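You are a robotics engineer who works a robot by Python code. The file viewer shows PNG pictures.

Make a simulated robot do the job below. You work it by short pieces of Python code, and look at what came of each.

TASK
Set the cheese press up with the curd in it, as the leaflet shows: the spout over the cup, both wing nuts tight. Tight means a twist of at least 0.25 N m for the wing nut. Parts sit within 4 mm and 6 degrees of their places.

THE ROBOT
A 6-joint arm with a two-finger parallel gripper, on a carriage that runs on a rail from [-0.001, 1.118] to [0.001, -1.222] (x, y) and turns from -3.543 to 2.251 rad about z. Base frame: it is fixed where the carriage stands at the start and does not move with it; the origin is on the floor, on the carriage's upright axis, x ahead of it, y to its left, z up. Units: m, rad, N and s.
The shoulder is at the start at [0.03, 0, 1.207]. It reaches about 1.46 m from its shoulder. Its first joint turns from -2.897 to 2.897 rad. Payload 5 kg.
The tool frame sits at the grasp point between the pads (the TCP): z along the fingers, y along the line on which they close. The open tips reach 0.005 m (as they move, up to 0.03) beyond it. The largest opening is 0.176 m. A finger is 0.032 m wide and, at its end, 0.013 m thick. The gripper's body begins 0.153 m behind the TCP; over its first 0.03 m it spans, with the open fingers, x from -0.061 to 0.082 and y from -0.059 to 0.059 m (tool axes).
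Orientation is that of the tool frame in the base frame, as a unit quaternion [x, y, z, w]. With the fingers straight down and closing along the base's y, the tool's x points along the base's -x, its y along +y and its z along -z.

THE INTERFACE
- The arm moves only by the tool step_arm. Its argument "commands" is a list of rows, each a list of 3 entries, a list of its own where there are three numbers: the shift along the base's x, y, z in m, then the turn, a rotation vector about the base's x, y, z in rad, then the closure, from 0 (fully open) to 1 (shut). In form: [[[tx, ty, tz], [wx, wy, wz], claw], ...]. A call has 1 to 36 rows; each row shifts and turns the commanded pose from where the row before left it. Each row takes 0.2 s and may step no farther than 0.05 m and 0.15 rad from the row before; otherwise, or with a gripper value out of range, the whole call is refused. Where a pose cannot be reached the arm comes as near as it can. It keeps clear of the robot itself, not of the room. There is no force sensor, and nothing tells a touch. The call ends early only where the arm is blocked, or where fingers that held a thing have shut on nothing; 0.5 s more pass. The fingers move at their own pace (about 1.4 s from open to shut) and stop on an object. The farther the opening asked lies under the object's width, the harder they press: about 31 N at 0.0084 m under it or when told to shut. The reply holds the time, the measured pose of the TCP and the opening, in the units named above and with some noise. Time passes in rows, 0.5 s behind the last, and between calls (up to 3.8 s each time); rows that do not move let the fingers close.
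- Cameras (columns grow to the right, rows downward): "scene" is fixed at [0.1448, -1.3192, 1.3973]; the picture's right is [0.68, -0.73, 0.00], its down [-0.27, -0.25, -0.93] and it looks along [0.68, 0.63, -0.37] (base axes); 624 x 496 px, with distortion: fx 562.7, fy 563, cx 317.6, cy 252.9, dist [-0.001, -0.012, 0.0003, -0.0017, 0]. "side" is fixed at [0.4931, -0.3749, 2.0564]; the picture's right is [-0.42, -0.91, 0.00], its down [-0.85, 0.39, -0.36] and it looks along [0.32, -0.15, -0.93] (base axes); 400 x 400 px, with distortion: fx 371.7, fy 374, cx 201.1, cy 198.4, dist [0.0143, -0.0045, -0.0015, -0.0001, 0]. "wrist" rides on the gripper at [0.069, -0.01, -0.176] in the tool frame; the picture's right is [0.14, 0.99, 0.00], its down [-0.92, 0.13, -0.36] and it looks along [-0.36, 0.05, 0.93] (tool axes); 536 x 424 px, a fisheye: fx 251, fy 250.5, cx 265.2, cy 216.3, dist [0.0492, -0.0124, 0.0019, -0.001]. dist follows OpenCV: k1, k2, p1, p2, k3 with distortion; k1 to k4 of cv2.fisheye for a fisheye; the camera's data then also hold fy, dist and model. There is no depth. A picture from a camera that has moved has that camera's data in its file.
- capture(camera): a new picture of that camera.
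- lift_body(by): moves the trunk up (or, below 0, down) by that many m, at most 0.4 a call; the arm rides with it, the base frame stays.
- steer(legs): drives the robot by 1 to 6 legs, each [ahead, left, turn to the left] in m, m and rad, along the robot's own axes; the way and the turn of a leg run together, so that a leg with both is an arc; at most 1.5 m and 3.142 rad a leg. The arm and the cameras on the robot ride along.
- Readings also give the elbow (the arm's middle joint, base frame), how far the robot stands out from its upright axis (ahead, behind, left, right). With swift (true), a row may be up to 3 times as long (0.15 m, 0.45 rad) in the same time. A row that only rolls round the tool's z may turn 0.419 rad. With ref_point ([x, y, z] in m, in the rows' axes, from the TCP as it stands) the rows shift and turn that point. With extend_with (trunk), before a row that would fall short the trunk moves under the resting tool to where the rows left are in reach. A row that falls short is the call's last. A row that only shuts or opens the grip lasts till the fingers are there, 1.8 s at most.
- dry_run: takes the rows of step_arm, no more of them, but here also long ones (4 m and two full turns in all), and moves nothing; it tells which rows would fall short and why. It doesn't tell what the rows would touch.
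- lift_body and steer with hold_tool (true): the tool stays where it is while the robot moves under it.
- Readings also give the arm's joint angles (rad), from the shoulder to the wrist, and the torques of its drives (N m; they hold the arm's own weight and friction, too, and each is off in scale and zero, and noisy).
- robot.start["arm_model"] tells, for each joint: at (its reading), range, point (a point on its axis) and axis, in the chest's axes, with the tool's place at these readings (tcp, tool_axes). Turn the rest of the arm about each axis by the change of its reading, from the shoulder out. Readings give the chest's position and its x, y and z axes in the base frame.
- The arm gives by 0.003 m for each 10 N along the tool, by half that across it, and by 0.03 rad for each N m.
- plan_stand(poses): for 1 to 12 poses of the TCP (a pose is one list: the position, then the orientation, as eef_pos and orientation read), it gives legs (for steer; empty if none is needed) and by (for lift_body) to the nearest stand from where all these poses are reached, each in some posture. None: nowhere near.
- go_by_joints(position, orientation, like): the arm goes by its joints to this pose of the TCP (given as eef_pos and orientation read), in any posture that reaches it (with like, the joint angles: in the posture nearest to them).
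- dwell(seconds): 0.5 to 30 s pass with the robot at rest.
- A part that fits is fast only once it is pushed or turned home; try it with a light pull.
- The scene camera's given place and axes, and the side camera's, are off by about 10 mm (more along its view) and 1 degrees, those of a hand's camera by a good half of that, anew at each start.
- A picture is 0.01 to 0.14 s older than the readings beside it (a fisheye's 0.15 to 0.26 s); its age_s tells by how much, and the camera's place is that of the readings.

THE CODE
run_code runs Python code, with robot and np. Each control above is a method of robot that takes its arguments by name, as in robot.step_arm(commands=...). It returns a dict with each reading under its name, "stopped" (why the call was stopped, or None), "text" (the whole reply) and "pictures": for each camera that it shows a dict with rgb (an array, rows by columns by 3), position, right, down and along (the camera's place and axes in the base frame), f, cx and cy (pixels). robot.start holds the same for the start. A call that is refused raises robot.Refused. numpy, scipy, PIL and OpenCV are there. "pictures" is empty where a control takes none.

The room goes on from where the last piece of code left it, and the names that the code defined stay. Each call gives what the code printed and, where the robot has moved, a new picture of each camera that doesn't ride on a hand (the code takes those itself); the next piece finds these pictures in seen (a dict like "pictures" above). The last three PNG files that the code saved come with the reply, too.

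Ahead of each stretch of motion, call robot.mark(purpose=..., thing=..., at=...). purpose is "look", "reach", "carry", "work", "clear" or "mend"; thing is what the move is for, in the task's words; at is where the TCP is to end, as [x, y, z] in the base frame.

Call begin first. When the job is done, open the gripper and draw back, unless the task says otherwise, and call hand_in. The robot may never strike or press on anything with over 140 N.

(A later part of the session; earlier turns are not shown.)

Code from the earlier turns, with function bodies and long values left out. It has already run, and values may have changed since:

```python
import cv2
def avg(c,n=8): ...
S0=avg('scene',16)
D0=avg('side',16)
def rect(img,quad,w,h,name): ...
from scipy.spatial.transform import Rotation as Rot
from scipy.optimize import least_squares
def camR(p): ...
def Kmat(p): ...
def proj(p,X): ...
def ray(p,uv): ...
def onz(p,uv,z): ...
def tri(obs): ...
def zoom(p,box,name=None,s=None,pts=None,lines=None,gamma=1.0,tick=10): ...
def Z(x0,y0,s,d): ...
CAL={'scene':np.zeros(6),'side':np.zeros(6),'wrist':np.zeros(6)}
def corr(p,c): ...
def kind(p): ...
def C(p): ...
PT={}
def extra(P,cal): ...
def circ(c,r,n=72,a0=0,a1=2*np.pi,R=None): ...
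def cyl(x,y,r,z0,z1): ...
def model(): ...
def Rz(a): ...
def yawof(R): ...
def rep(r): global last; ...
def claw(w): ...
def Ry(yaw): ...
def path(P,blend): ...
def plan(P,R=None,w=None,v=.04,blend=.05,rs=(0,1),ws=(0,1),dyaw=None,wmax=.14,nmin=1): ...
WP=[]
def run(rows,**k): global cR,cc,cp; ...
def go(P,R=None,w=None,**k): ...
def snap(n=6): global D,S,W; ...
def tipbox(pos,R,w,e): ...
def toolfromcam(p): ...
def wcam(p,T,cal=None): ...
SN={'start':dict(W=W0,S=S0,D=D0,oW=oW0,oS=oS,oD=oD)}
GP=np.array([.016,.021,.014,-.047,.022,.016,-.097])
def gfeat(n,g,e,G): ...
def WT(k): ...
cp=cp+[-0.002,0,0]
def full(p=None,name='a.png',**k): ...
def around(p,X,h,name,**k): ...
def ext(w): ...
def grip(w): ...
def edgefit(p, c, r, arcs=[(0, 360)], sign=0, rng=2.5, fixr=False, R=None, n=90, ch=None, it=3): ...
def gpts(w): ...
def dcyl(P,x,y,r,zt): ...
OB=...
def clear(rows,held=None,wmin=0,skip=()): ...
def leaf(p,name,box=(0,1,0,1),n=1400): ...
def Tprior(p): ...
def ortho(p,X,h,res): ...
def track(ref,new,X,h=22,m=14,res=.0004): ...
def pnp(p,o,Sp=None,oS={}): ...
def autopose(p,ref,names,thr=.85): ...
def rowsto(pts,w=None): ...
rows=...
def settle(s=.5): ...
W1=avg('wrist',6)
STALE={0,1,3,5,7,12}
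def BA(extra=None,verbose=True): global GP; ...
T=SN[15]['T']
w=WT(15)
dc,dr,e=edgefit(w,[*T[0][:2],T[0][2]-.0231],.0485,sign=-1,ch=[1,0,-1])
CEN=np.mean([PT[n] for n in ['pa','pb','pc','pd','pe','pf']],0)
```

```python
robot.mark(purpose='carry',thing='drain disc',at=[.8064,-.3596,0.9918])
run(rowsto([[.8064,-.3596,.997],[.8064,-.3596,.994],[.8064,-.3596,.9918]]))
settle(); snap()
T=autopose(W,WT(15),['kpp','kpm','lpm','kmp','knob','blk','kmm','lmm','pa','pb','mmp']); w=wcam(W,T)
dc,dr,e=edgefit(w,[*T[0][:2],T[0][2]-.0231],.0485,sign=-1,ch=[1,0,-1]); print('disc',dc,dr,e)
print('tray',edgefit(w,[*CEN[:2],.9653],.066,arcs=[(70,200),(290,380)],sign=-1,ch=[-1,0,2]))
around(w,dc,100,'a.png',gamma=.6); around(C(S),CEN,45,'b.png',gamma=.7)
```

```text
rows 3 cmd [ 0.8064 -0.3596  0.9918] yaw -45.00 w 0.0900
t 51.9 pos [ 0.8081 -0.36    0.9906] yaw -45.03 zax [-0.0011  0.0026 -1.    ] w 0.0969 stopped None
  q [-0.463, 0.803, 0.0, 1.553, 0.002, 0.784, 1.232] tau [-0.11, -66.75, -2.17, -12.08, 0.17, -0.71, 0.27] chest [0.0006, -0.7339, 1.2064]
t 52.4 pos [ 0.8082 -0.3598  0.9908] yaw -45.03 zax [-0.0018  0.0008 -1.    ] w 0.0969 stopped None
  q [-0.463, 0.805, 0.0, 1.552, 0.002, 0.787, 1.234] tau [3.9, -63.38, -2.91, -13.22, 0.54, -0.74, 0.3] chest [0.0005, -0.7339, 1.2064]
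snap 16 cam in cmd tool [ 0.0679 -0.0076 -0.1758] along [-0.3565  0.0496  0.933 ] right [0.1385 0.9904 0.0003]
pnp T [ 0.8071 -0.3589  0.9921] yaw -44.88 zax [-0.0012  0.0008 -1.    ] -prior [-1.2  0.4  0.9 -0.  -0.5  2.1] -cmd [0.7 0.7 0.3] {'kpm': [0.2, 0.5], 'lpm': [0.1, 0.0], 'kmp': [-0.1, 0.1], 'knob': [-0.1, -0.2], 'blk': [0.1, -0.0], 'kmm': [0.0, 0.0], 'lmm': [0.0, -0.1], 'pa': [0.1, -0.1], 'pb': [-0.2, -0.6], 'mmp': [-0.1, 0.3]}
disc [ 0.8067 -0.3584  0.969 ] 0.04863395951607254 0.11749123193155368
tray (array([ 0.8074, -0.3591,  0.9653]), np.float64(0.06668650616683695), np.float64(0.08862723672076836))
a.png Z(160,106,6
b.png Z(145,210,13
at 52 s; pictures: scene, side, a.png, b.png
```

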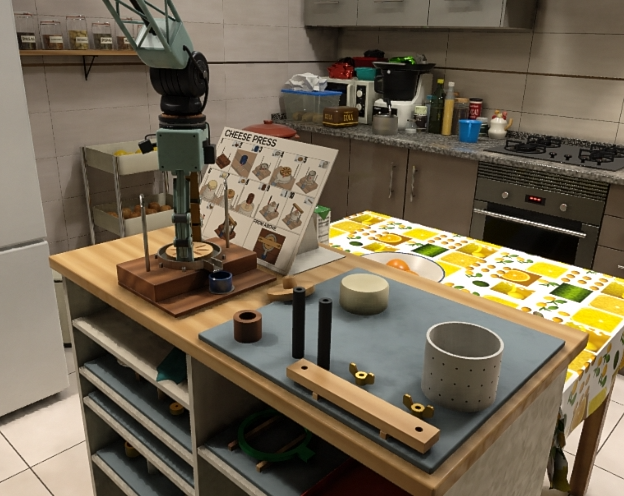

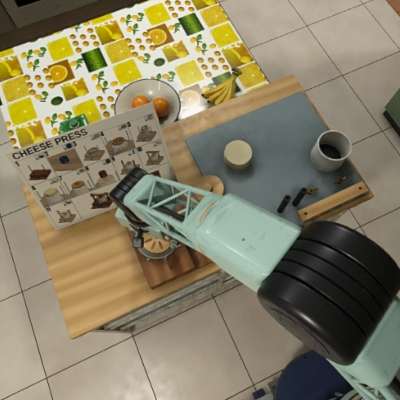

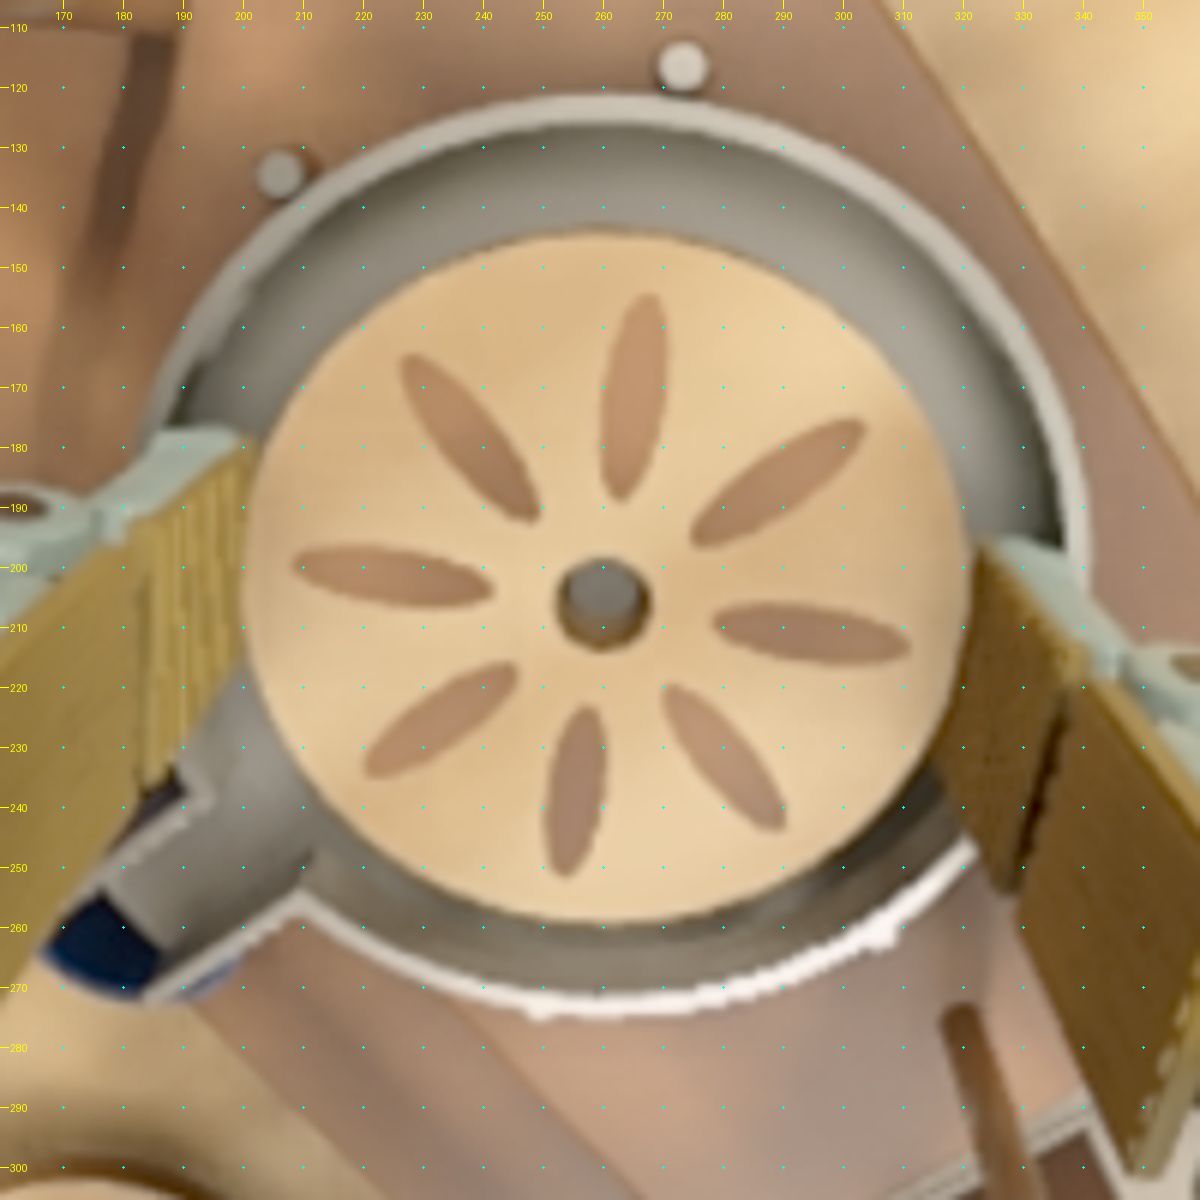

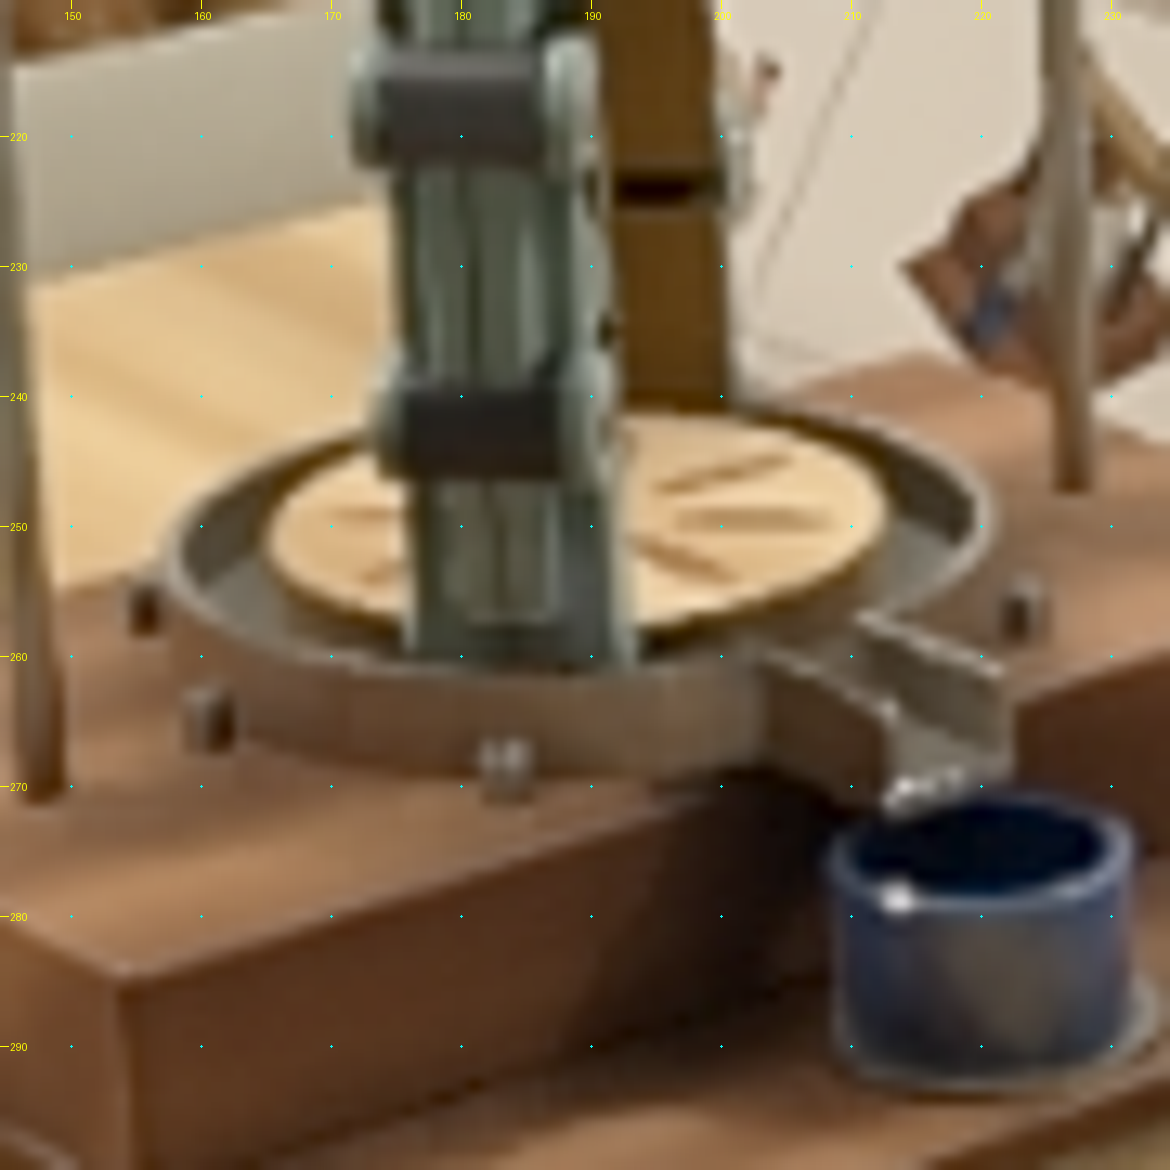

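```python
mo=tri([(C(S0),Z(380,275,6,{0:(510,392)})[0]),(C(D0),Z(210,65,7,{0:(872,563)})[0]),(WT(1),Z(0,0,3,{0:(145,353)})[0])])[0]
print(mo)
for z in (.990,.992,.994): print(edgefit(WT(1),[*mo[:2],z],.0545,arcs=[(170,370)],sign=-1,rng=3,ch=[0,0,1]),edgefit(C(S0),[*mo[:2],z],.0545,sign=-1,rng=1.5))
robot.mark(purpose='clear',thing='drain disc',at=[.8064,-.3596,0.9925])
run(rowsto([[.8064,-.3596,.9925]],0.100)+grip(.100))
snap(); around(C(S),CEN,45,'b.png',gamma=.7,lines=[circ([.807,-.3592,.9648],.0485)])
```

```text
[ 0.8355 -0.9848  0.9912]
(array([ 0.839 , -0.9905,  0.99  ]), np.float64(0.055808628025020915), np.float64(0.0612714729593432)) (array([ 0.8355, -0.9851,  0.99  ]), np.float64(0.05366557910350539), np.float64(0.021883654982808143))
(array([ 0.8381, -0.9885,  0.992 ]), np.float64(0.055223583265863865), np.float64(0.060405308352135104)) (array([ 0.8416, -0.9828,  0.992 ]), np.float64(0.05448881850142405), np.float64(0.0824238711790628))
(array([ 0.8372, -0.9865,  0.994 ]), np.float64(0.05466127096084808), np.float64(0.06239523690919866)) (array([ 0.8382, -0.9844,  0.994 ]), np.float64(0.054215475238527835), np.float64(0.08479960252904514))
rows 2 cmd [ 0.8064 -0.3596  0.9925] yaw -45.00 w 0.1000
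t 53.3 pos [ 0.8078 -0.3592  0.9931] yaw -45.18 zax [ 0.0042  0.0048 -1.    ] w 0.1002 stopped None
  q [-0.463, 0.799, 0.0, 1.557, 0.005, 0.778, 1.23] tau [5.82, -61.55, -0.42, -10.39, 0.53, -0.3, 0.14] chest [0.0004, -0.7339, 1.2065]
snap 17 cam in cmd tool [ 0.0674 -0.0094 -0.1773] along [-0.3594  0.0568  0.9314] right [ 0.137   0.9906 -0.0076]
b.png Z(145,210,13
at 53 s; pictures: scene, side, b.png
```

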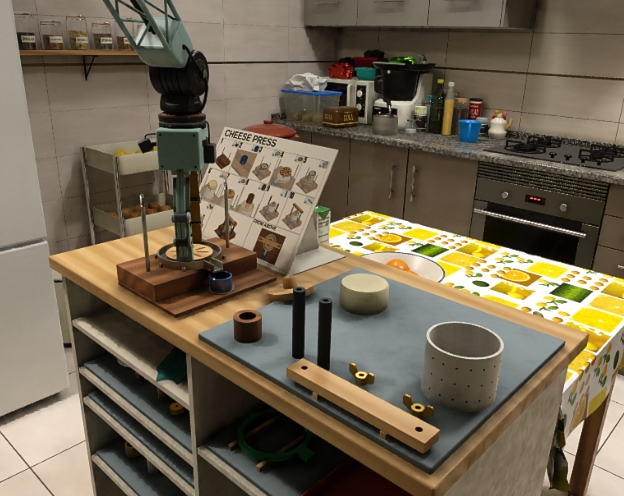

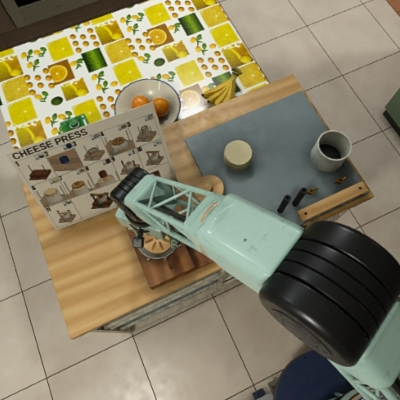

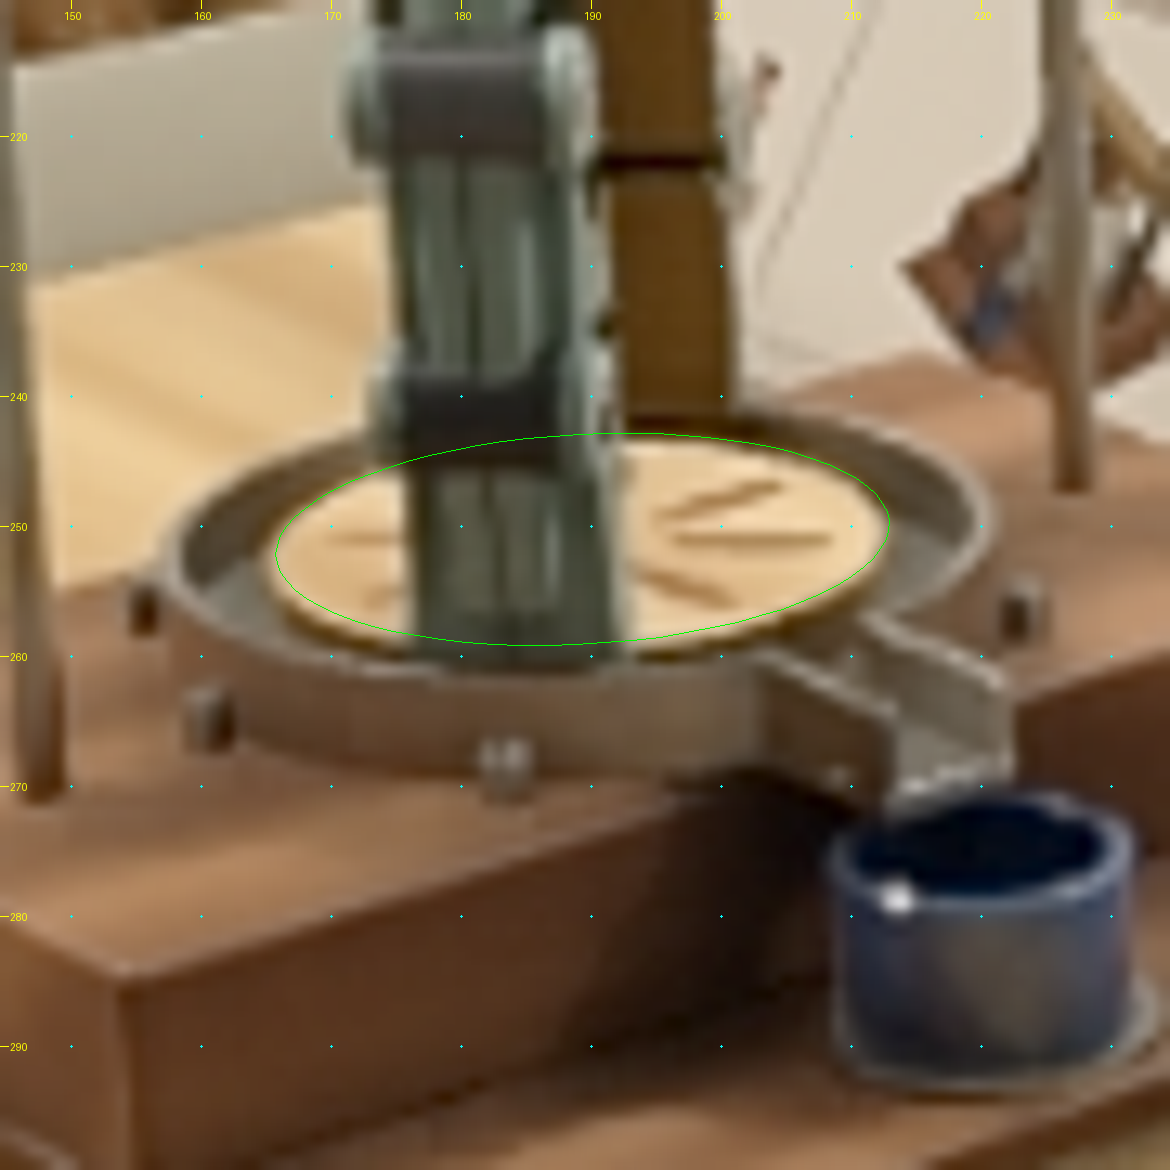

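```python
Sref=S
robot.mark(purpose='clear',thing='drain disc',at=[.8064,-.3596,1.01])
run(rowsto([[.8064,-.3596,.996],[.8064,-.3596,1.01]]))
S2=avg('scene',4)
def shift(a,b,box):
    x0,y0,x1,y1=box; A=a['rgb'][y0:y1,x0:x1].astype(np.float32); B=b['rgb'][y0-8:y1+8,x0-8:x1+8].astype(np.float32)
    M=cv2.matchTemplate(B,A,cv2.TM_CCOEFF_NORMED); j,i=np.unravel_index(M.argmax(),M.shape); return i-8,j-8,M.max()
sh=shift(Sref,S2,(200,250,224,272)); print(sh); assert sh[:2]==(0,0) and sh[2]>.85
mo=np.array([.8376,-.9855,.9943]); OB['mould']=(*mo[:2],.0543,mo[2])
rows=plan([[.8064,-.37,1.06],[.85,-.76,1.085],[mo[0],mo[1],1.085],[mo[0],mo[1],0.990]],w=0.128,ws=(.15,.7),blend=.04)
assert clear(rows)>.008
robot.mark(purpose='reach',thing='mould',at=[mo[0],mo[1],.99])
run(rows+grip(0.100))
snap(); full(pts=list(PT.values())); around(C(S),cp,70,'b.png',gamma=.7); around(C(D),CEN,40,'c.png',gamma=.7,lines=[circ([.807,-.3592,.9648],.0485)])
```

```text
rows 2 cmd [ 0.8064 -0.3596  1.01  ] yaw -45.00 w 0.1000
t 54.2 pos [ 0.8068 -0.359   1.0084] yaw -45.03 zax [ 0.0008  0.0018 -1.    ] w 0.0998 stopped None
  q [-0.463, 0.787, 0.0, 1.545, 0.002, 0.81, 1.234] tau [4.77, -66.19, -2.47, -11.64, 0.24, -0.76, 0.01] chest [0.0007, -0.7338, 1.2064]
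(np.int64(0), np.int64(0), np.float32(0.9973349))
clearance {'rF': (21, 2), 't1': (45, 10), 't2': (50, 11), 'mould': (10, 18), 'n20': (49, 19)} rows 20
rows 21 cmd [ 0.8376 -0.9855  0.99  ] yaw -45.00 w 0.1000
t 59.7 pos [ 0.8397 -0.9853  0.9923] yaw -44.92 zax [ 0.0003 -0.0045 -1.    ] w 0.1064 stopped None
  q [0.286, 0.784, 0.0, 1.602, -0.007, 0.754, 0.489] tau [3.71, -63.57, -1.84, -10.56, 0.49, -0.95, -0.04] chest [0.0005, -0.7338, 1.2064]
snap 18 cam in cmd tool [ 0.0697 -0.0076 -0.1765] along [-0.3626  0.047   0.9308] right [0.1399 0.9901 0.0045]
b.png Z(394,272,8
c.png Z(117,197,15
at 60 s; pictures: scene, side, a.png, b.png, c.png
```

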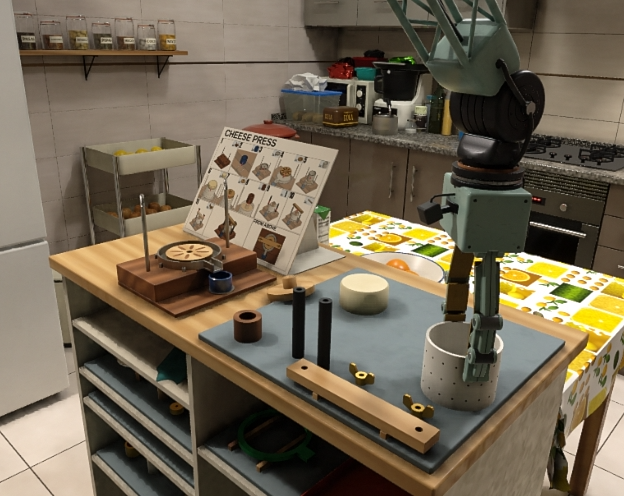

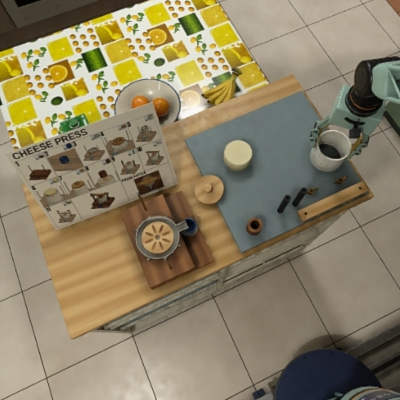

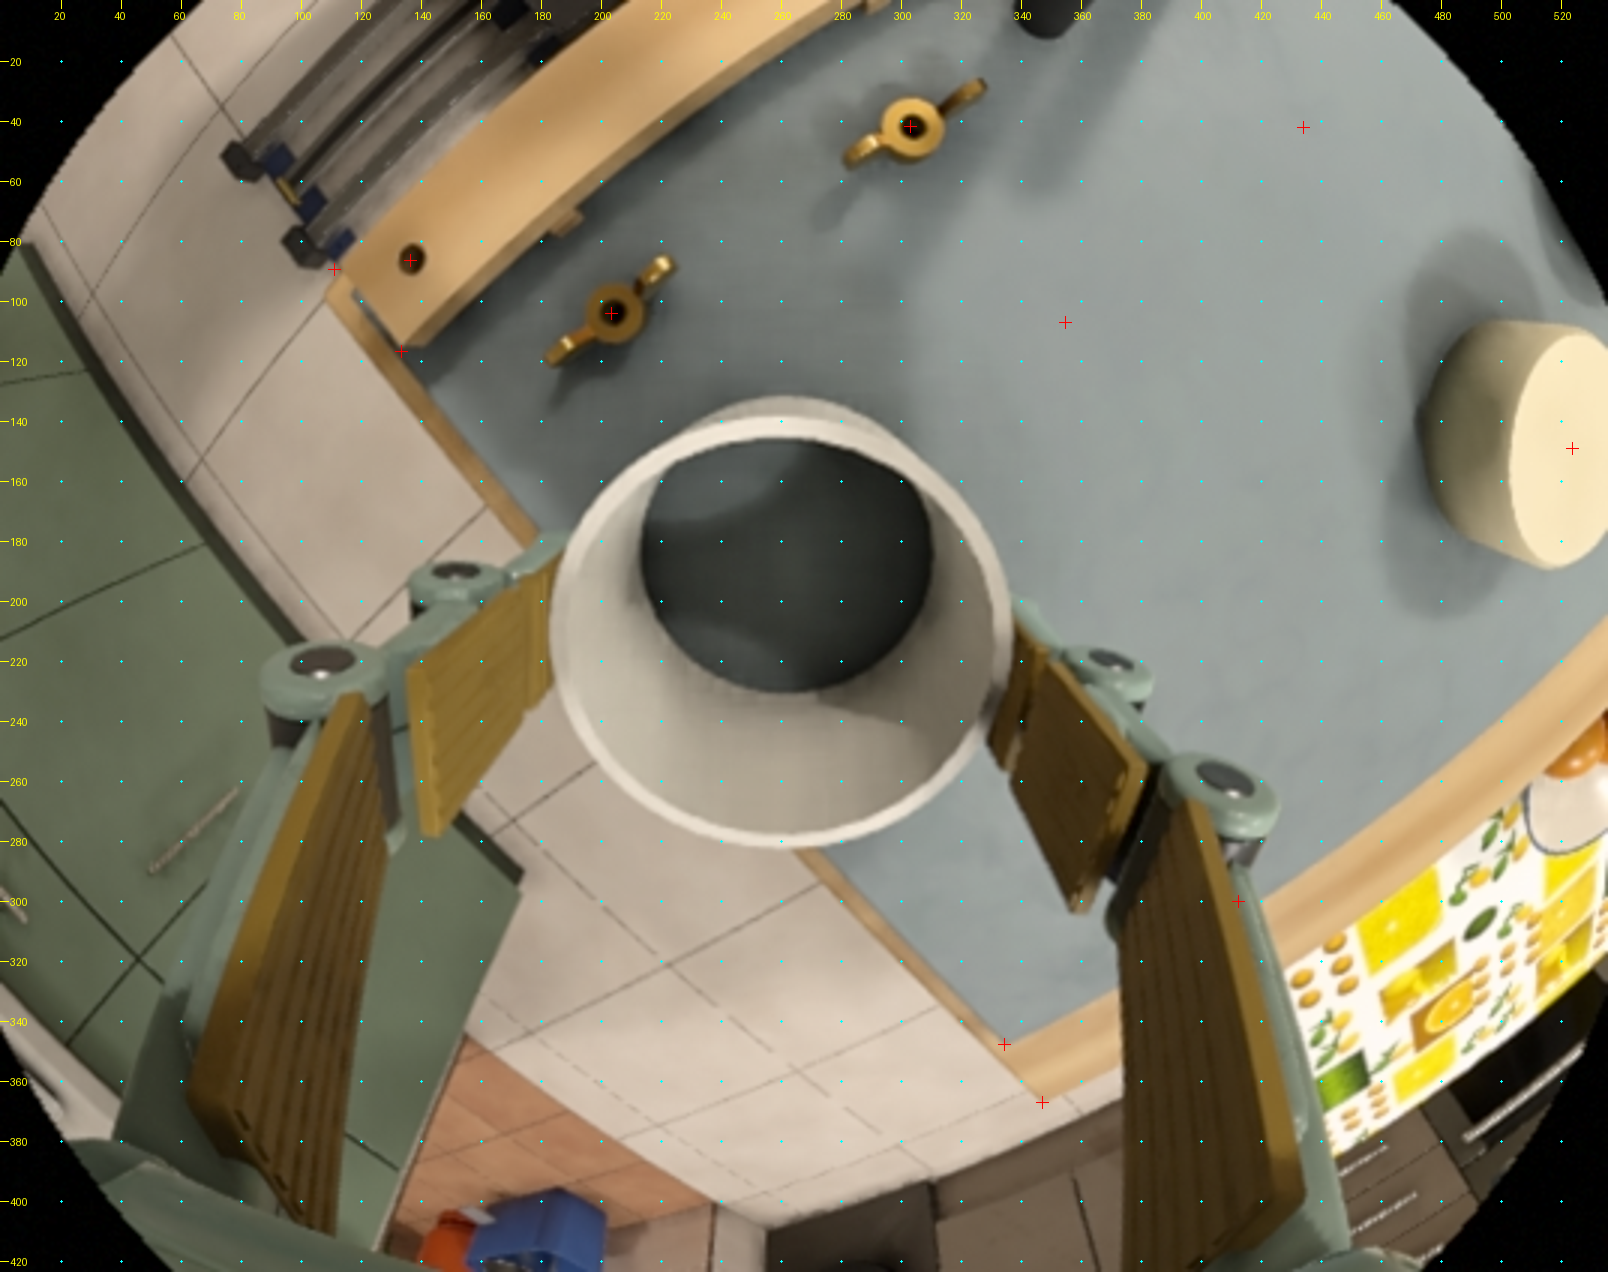

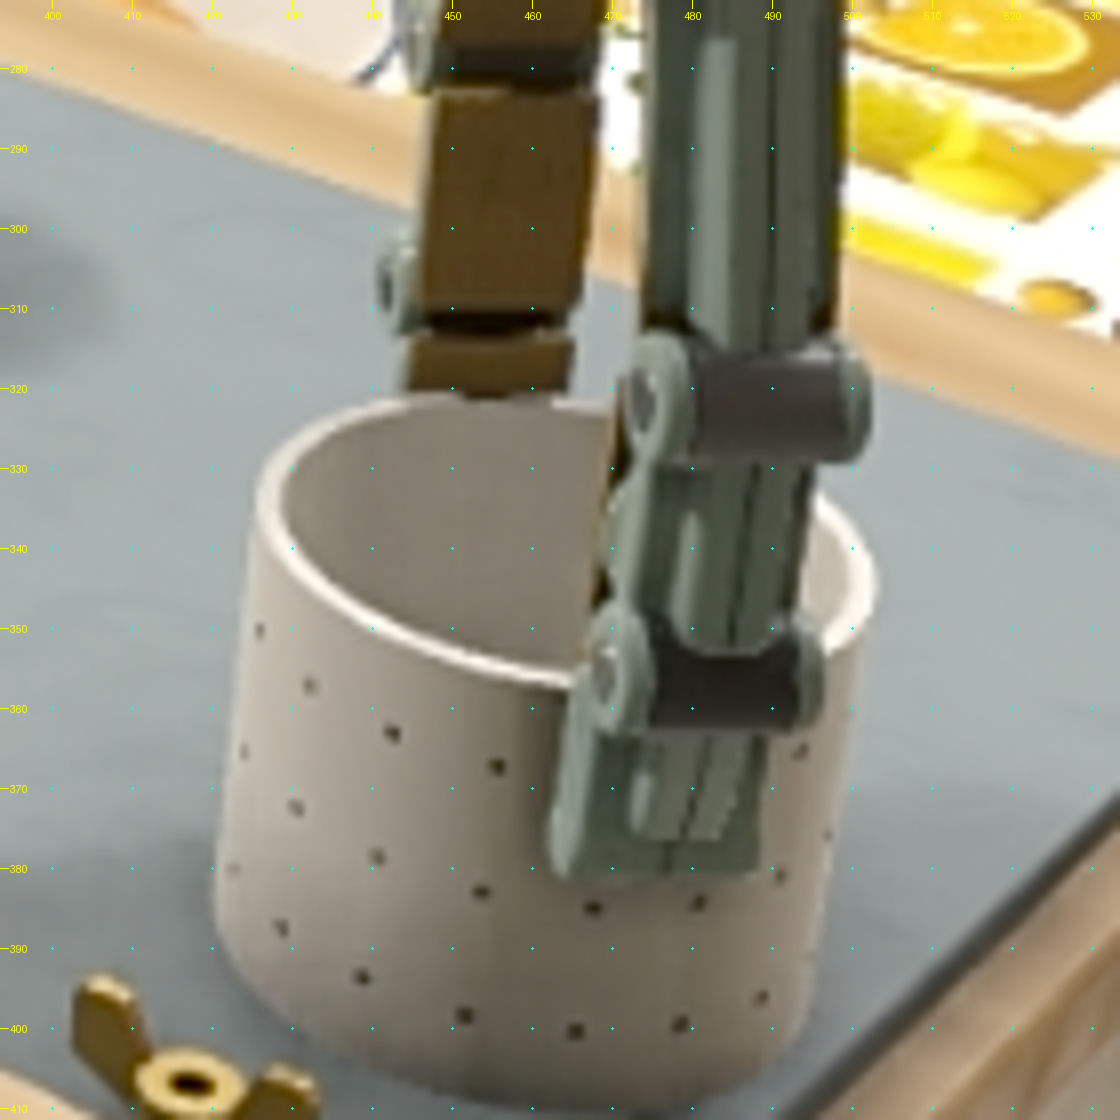

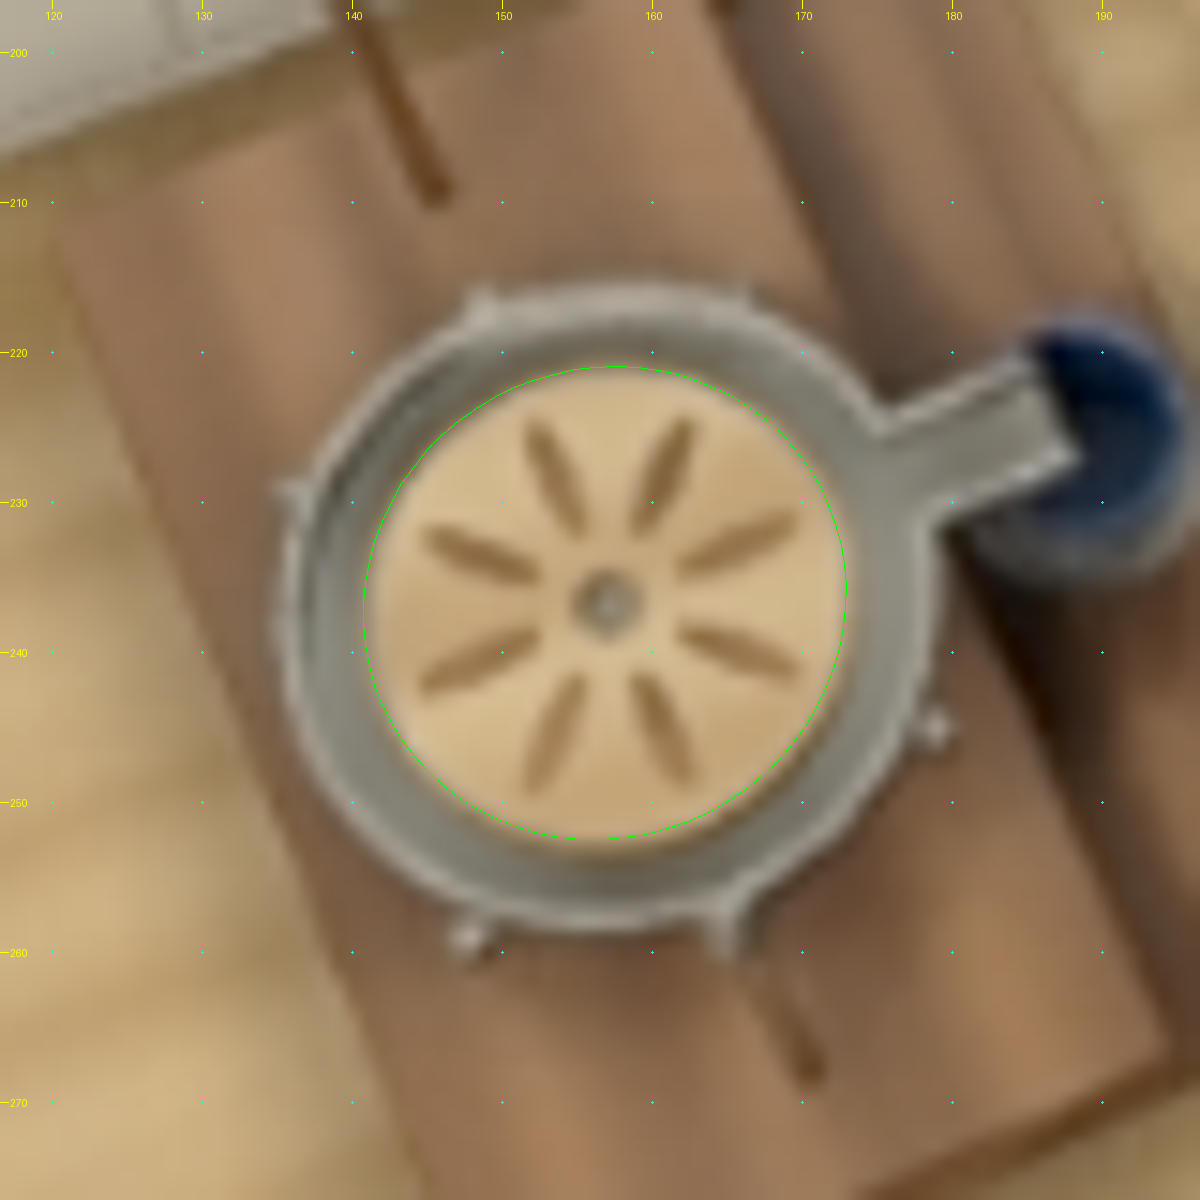

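```python
OB.pop('mould'); OB['tray']=(.807,-.359,.066,.9655)
held=np.r_[circ([0,0,.08],.054),circ([0,0,.04],.054),circ([0,0,0],.054)]
rows=plan([[.8385,-.984,1.06],[.86,-.76,1.085],[.807,-.47,1.09],[.8068,-.3592,1.09],[.8068,-.3592,1.051]],blend=.04)
clear(rows,held,.107)
robot.mark(purpose='carry',thing='mould',at=[.8068,-.3592,1.0325])
run(rows); settle(); snap()
LM=['kpp','kpm','lpm','kmp','knob','blk','kmm','lmm','pa','pb','mmp']
T=autopose(W,WT(15),LM); w=wcam(W,T)
print('top outer',edgefit(w,T[0]+[0,0,.003],.054,arcs=[(70,110),(160,200),(250,380)],sign=-1,ch=[0,0,1]))
bc,br,e=edgefit(w,T[0]-[0,0,.08],.050,arcs=[(200,430)],sign=1,ch=[-1,0,1]); print('bottom inner',bc,br,e)
full(w,pts=[PT[n] for n in LM]); around(w,bc,100,'b.png',lines=[circ(bc,br),circ([.807,-.359,.9648],.0065)]); around(C(S),cp-[0,0,.04],55,'c.png',gamma=.7,lines=[circ(bc,.054)])
```

```text
clearance {'rN': (41, 19), 'rF': (23, 17), 'curd': (48, 8), 'cup': (39, 19), 'n20': (36, 0), 'n21': (36, 0), 'n22': (32, 0), 'n23': (38, 0), 'n24': (40, 1), 'tray': (6, 19)} rows 20
rows 20 cmd [ 0.8068 -0.3592  1.051 ] yaw -45.00 w 0.1000
t 64.2 pos [ 0.8071 -0.3582  1.0513] yaw -44.92 zax [ 0.0018 -0.0008 -1.    ] w 0.1064 stopped None
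  q [-0.466, 0.747, 0.0, 1.524, -0.002, 0.871, 1.239] tau [0.85, -62.64, -0.97, -13.57, 0.0, -0.54, 0.25] chest [0.0003, -0.734, 1.2065]
t 64.7 pos [ 0.8071 -0.358   1.0514] yaw -44.92 zax [-0.0008 -0.0018 -1.    ] w 0.1064 stopped None
  q [-0.466, 0.747, 0.0, 1.524, -0.003, 0.871, 1.239] tau [2.05, -65.01, -4.58, -14.47, 0.22, -0.68, 0.19] chest [0.0005, -0.7338, 1.2064]
snap 19 cam in cmd tool [ 0.0718 -0.0074 -0.1766] along [-0.3584  0.0486  0.9323] right [0.1381 0.9904 0.0013]
pnp T [ 0.8065 -0.3573  1.0514] yaw -44.91 zax [ 0.0007 -0.0017 -1.    ] -prior [-0.2 -0.4 -0.1 -0.3 -1.5  0.8] -cmd [-0.3  1.9  0.4] {'lpm': [0.0, 0.3], 'kmp': [-0.2, -0.0], 'knob': [-0.4, -0.0], 'blk': [0.1, 0.0], 'kmm': [0.3, 0.2], 'lmm': [-0.1, 0.0], 'pa': [-0.1, -0.1], 'pb': [0.1, -0.2], 'mmp': [0.2, 0.0]}
top outer (array([ 0.8058, -0.3565,  1.0544]), np.float64(0.05464790478538625), np.float64(0.09456263277451525))
bottom inner [ 0.805  -0.3588  0.9714] 0.04636091334678149 0.13837961113927053
b.png Z(159,88,6
c.png Z(133,175,10
at 65 s; pictures: scene, side, a.png, b.png, c.png
```

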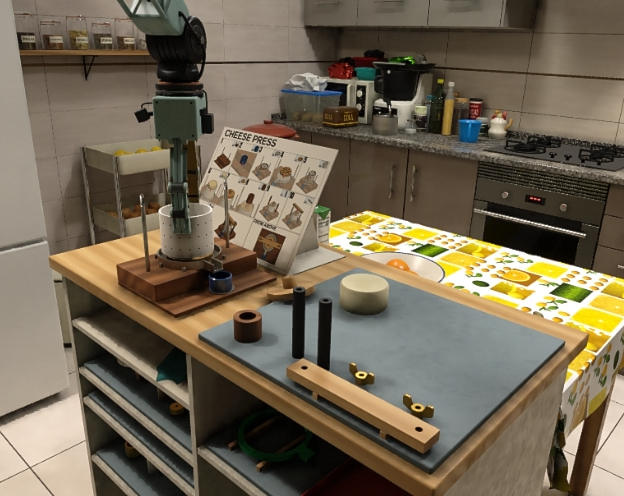

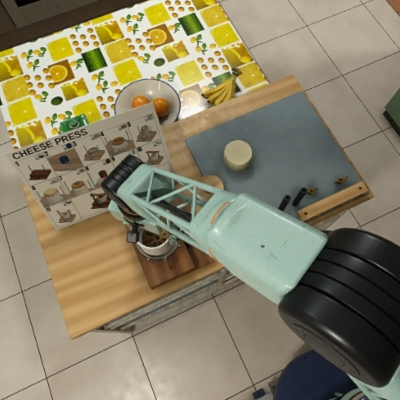

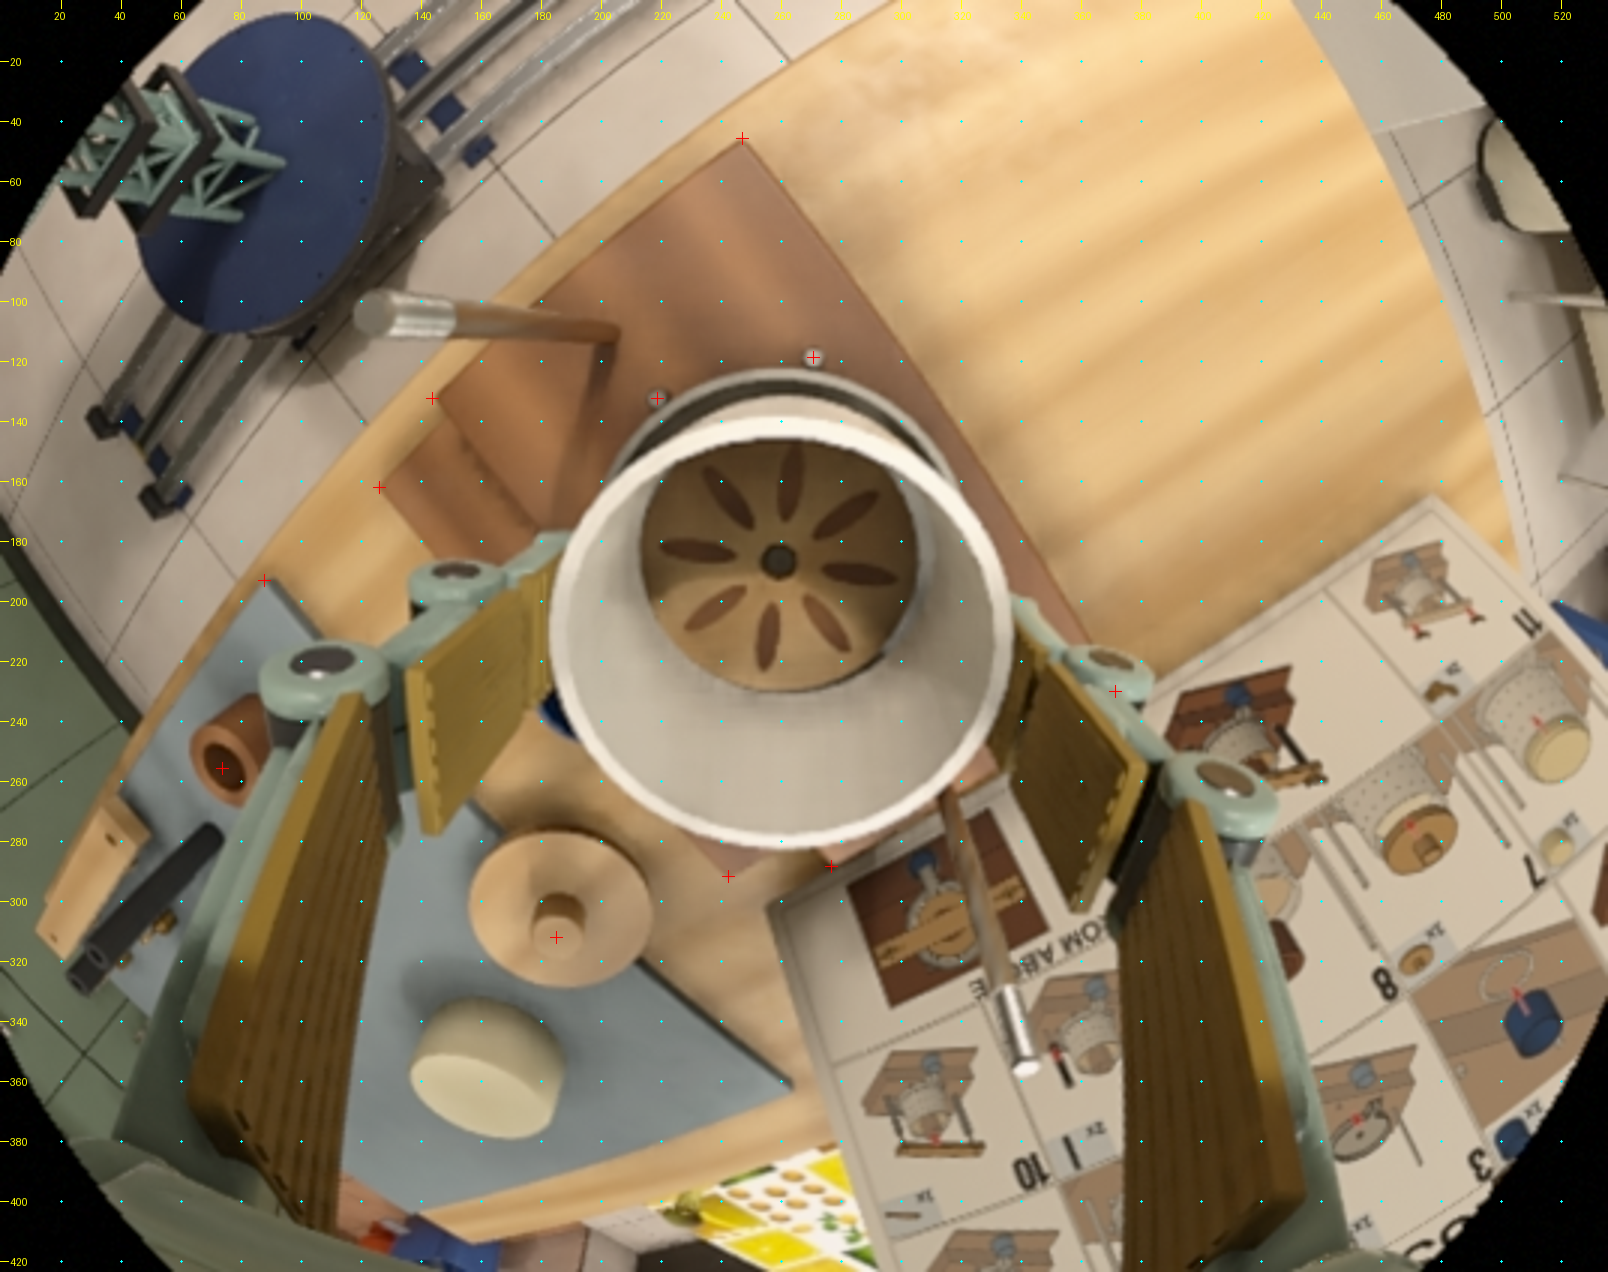

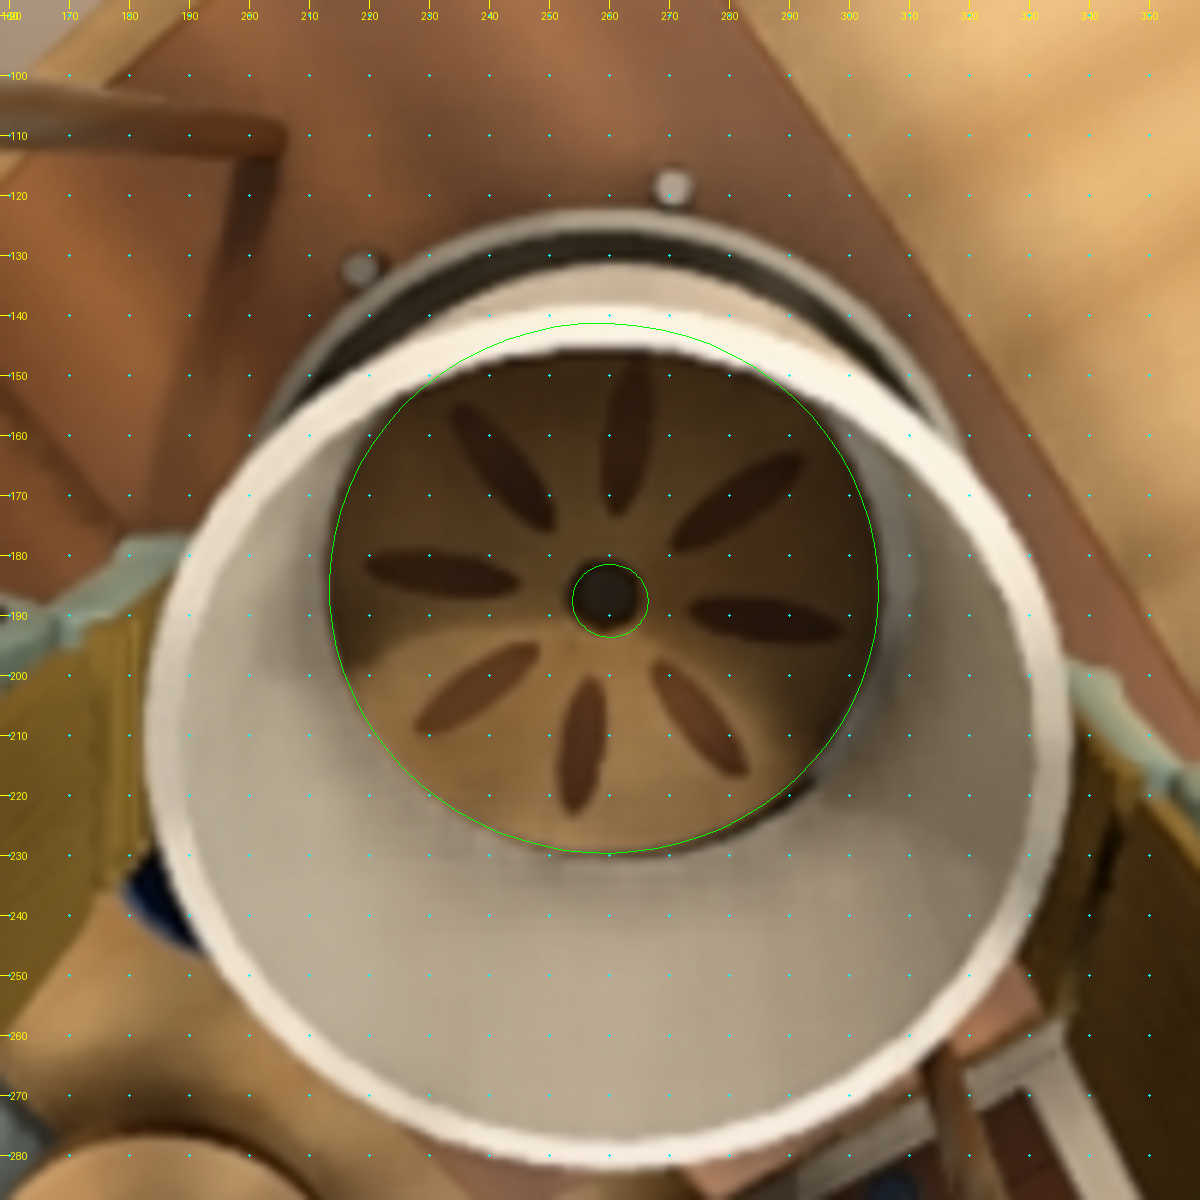

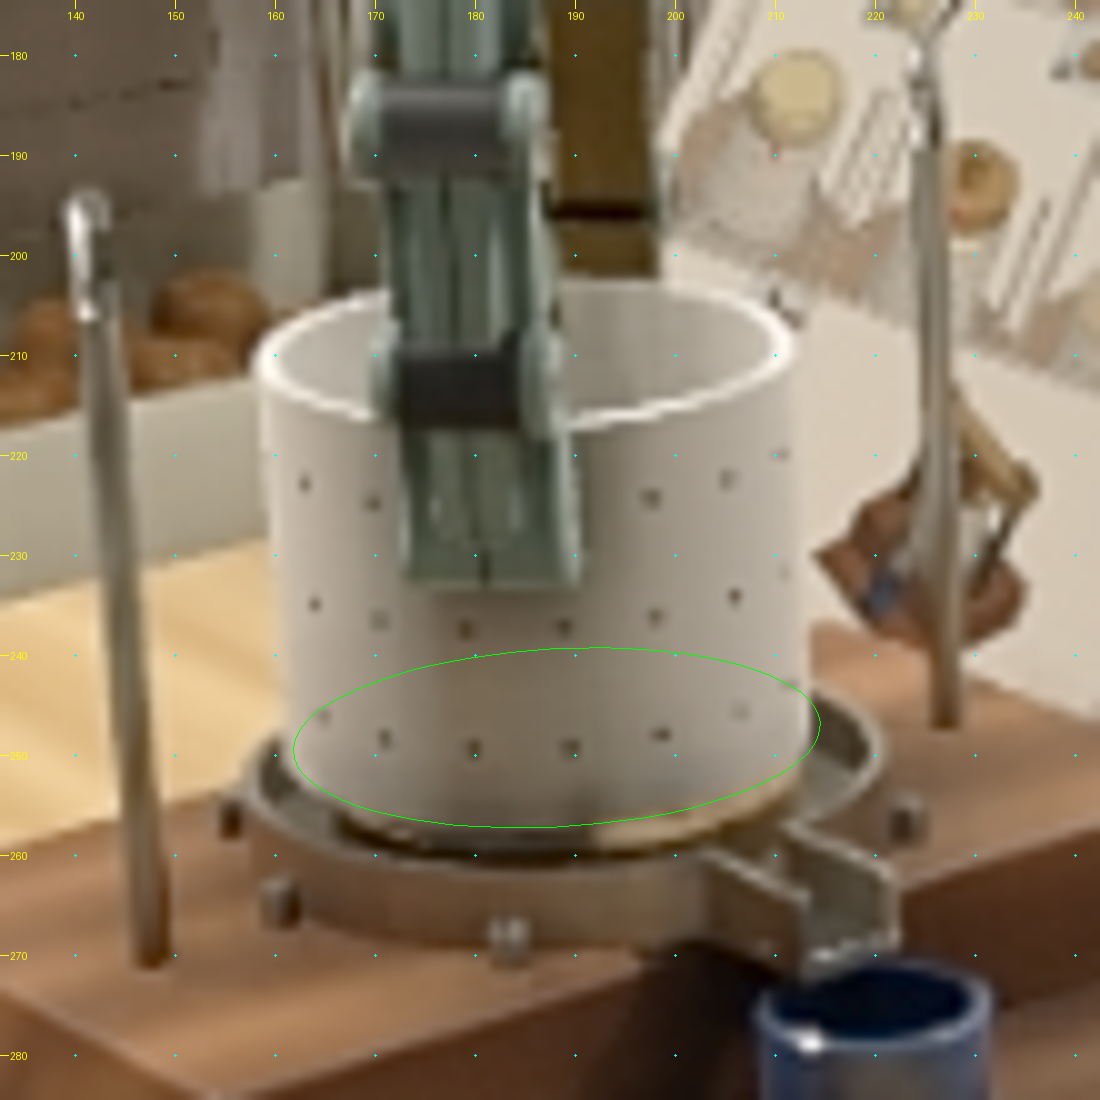

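```python
w18=wcam(WP[18][0],T)
bc,br,e=edgefit(w18,T[0]-[0,0,.08],.050,arcs=[(200,430)],sign=1); print('bottom inner',bc,br,e)
print('top in 18',edgefit(w18,T[0]+[0,0,.003],.054,arcs=[(70,110),(160,200),(250,380)],sign=-1,ch=[0,0,1]))
print('bottom outer now',edgefit(w,bc,.0543,arcs=[(105,165)],sign=-1,fixr=True))
dc,dr,e=edgefit(w,[.807,-.359,.9648],.0065,sign=1); print('disc',dc,dr,e)
print(dc-bc)
```

```text
bottom inner [ 0.805  -0.3556  0.9714] 0.049527059050918 0.06661317397502219
top in 18 (array([ 0.8058, -0.3565,  1.0544]), np.float64(0.05455905063106714), np.float64(0.10083011008371297))
bottom outer now (array([ 0.8051, -0.356 ,  0.9714]), np.float64(0.05430000000717796), np.float64(0.08395441164557568))
disc [ 0.8057 -0.3593  0.9648] 0.006437276228587424 0.11319192287976951
[ 0.0007 -0.0038 -0.0066]
at 65 s; pictures: none, as the robot has not moved
```

```python
offm=T[1].T@(np.array([.80505,-.3558,.9714])-T[0])
def meas_m():
    settle(); snap(); T=autopose(W,WT(15),LM); w=wcam(W,T)
    dc,dr,e=edgefit(w,[.8057,-.3593,.9648],.0065,sign=1); d=dc-(T[0]+T[1]@offm); print('offset',d); return d,T,w
robot.mark(purpose='carry',thing='mould',at=[.8075,-.362,1.032])
run(rowsto([cp+[.0007,-.003,-.003]]))
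d,T,w=meas_m()
if np.linalg.norm(d[:2])<.0016:
    q=cp+[d[0]*.8,d[1]*.8,0]
    run(rowsto([q-[0,0,.002],q-[0,0,.006],q-[0,0,.011],q-[0,0,.0158]]))
    d,T,w=meas_m()
around(w,CEN,100,'b.png',gamma=.6); around(C(S),cp-[0,0,.04],55,'c.png',gamma=.7,lines=[circ([.8057,-.3593,1.0355],.0543)])
```

```text
rows 1 cmd [ 0.8075 -0.3622  1.048 ] yaw -45.00 w 0.1000
t 65.3 pos [ 0.8083 -0.3609  1.0477] yaw -44.92 zax [-0.0008 -0.0018 -1.    ] w 0.1064 stopped None
  q [-0.461, 0.75, 0.0, 1.527, -0.002, 0.866, 1.234] tau [3.61, -65.2, -0.76, -11.94, 0.19, -0.65, 0.2] chest [0.0005, -0.7338, 1.2064]
t 65.8 pos [ 0.8081 -0.361   1.0473] yaw -44.92 zax [-0.0008 -0.0018 -1.    ] w 0.1064 stopped None
  q [-0.463, 0.75, 0.0, 1.527, -0.003, 0.866, 1.236] tau [4.07, -65.14, -1.09, -11.46, 0.41, -0.32, 0.42] chest [0.0005, -0.7338, 1.2064]
snap 20 cam in cmd tool [ 0.0703 -0.0091 -0.1764] along [-0.3601  0.0484  0.9316] right [0.1373 0.9905 0.0016]
pnp T [ 0.8076 -0.3612  1.0475] yaw -44.93 zax [ 0.0004 -0.0018 -1.    ] -prior [ 0.1  0.  -0.4  0.3 -0.6  1. ] -cmd [ 0.1  1.  -0.5] {'lpm': [-0.2, 0.1], 'kmp': [-0.2, -0.0], 'knob': [0.0, -0.1], 'blk': [0.1, 0.1], 'kmm': [0.3, 0.1], 'lmm': [-0.2, 0.1], 'pa': [0.0, -0.2], 'pb': [0.1, 0.0], 'mmp': [0.2, -0.1]}
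offset [-0.0005  0.0003 -0.0027]
rows 4 cmd [ 0.8071 -0.3619  1.0322] yaw -45.00 w 0.1000
t 66.9 pos [ 0.8055 -0.3605  1.0314] yaw -44.92 zax [-0.0008 -0.0018 -1.    ] w 0.1064 stopped None
  q [-0.463, 0.763, 0.0, 1.538, -0.003, 0.841, 1.237] tau [5.58, -62.43, -3.96, -14.0, -0.05, -0.44, 0.32] chest [0.0003, -0.7339, 1.2065]
t 67.4 pos [ 0.8055 -0.3605  1.0313] yaw -44.92 zax [-0.0008 -0.0018 -1.    ] w 0.1064 stopped None
  q [-0.463, 0.763, 0.0, 1.538, -0.003, 0.843, 1.237] tau [4.26, -60.51, -2.28, -11.27, 0.18, -0.55, 0.08] chest [0.0004, -0.7339, 1.2065]
snap 21 cam in cmd tool [ 0.0706 -0.0082 -0.178 ] along [-0.3609  0.0492  0.9314] right [0.1401 0.9902 0.002 ]
pnp T [ 0.8064 -0.3605  1.0329] yaw -44.90 zax [ 0.0005 -0.0031 -1.    ] -prior [ 0.1 -0.1  0.  -0.6 -0.4  0.1] -cmd [-0.6  1.4  0.7] {'kpm': [-0.9, -1.3], 'lpm': [0.1, 0.3], 'kmp': [-0.1, -0.1], 'knob': [-0.2, 0.1], 'blk': [0.1, -0.0], 'kmm': [0.2, 0.3], 'lmm': [-0.1, 0.1], 'pa': [0.1, -0.1], 'pb': [0.1, -0.1], 'mmp': [0.0, 0.0]}
offset [ 0.0007 -0.0001  0.012 ]
b.png Z(163,88,6
c.png Z(135,184,10
at 67 s; pictures: scene, side, b.png, c.png
```

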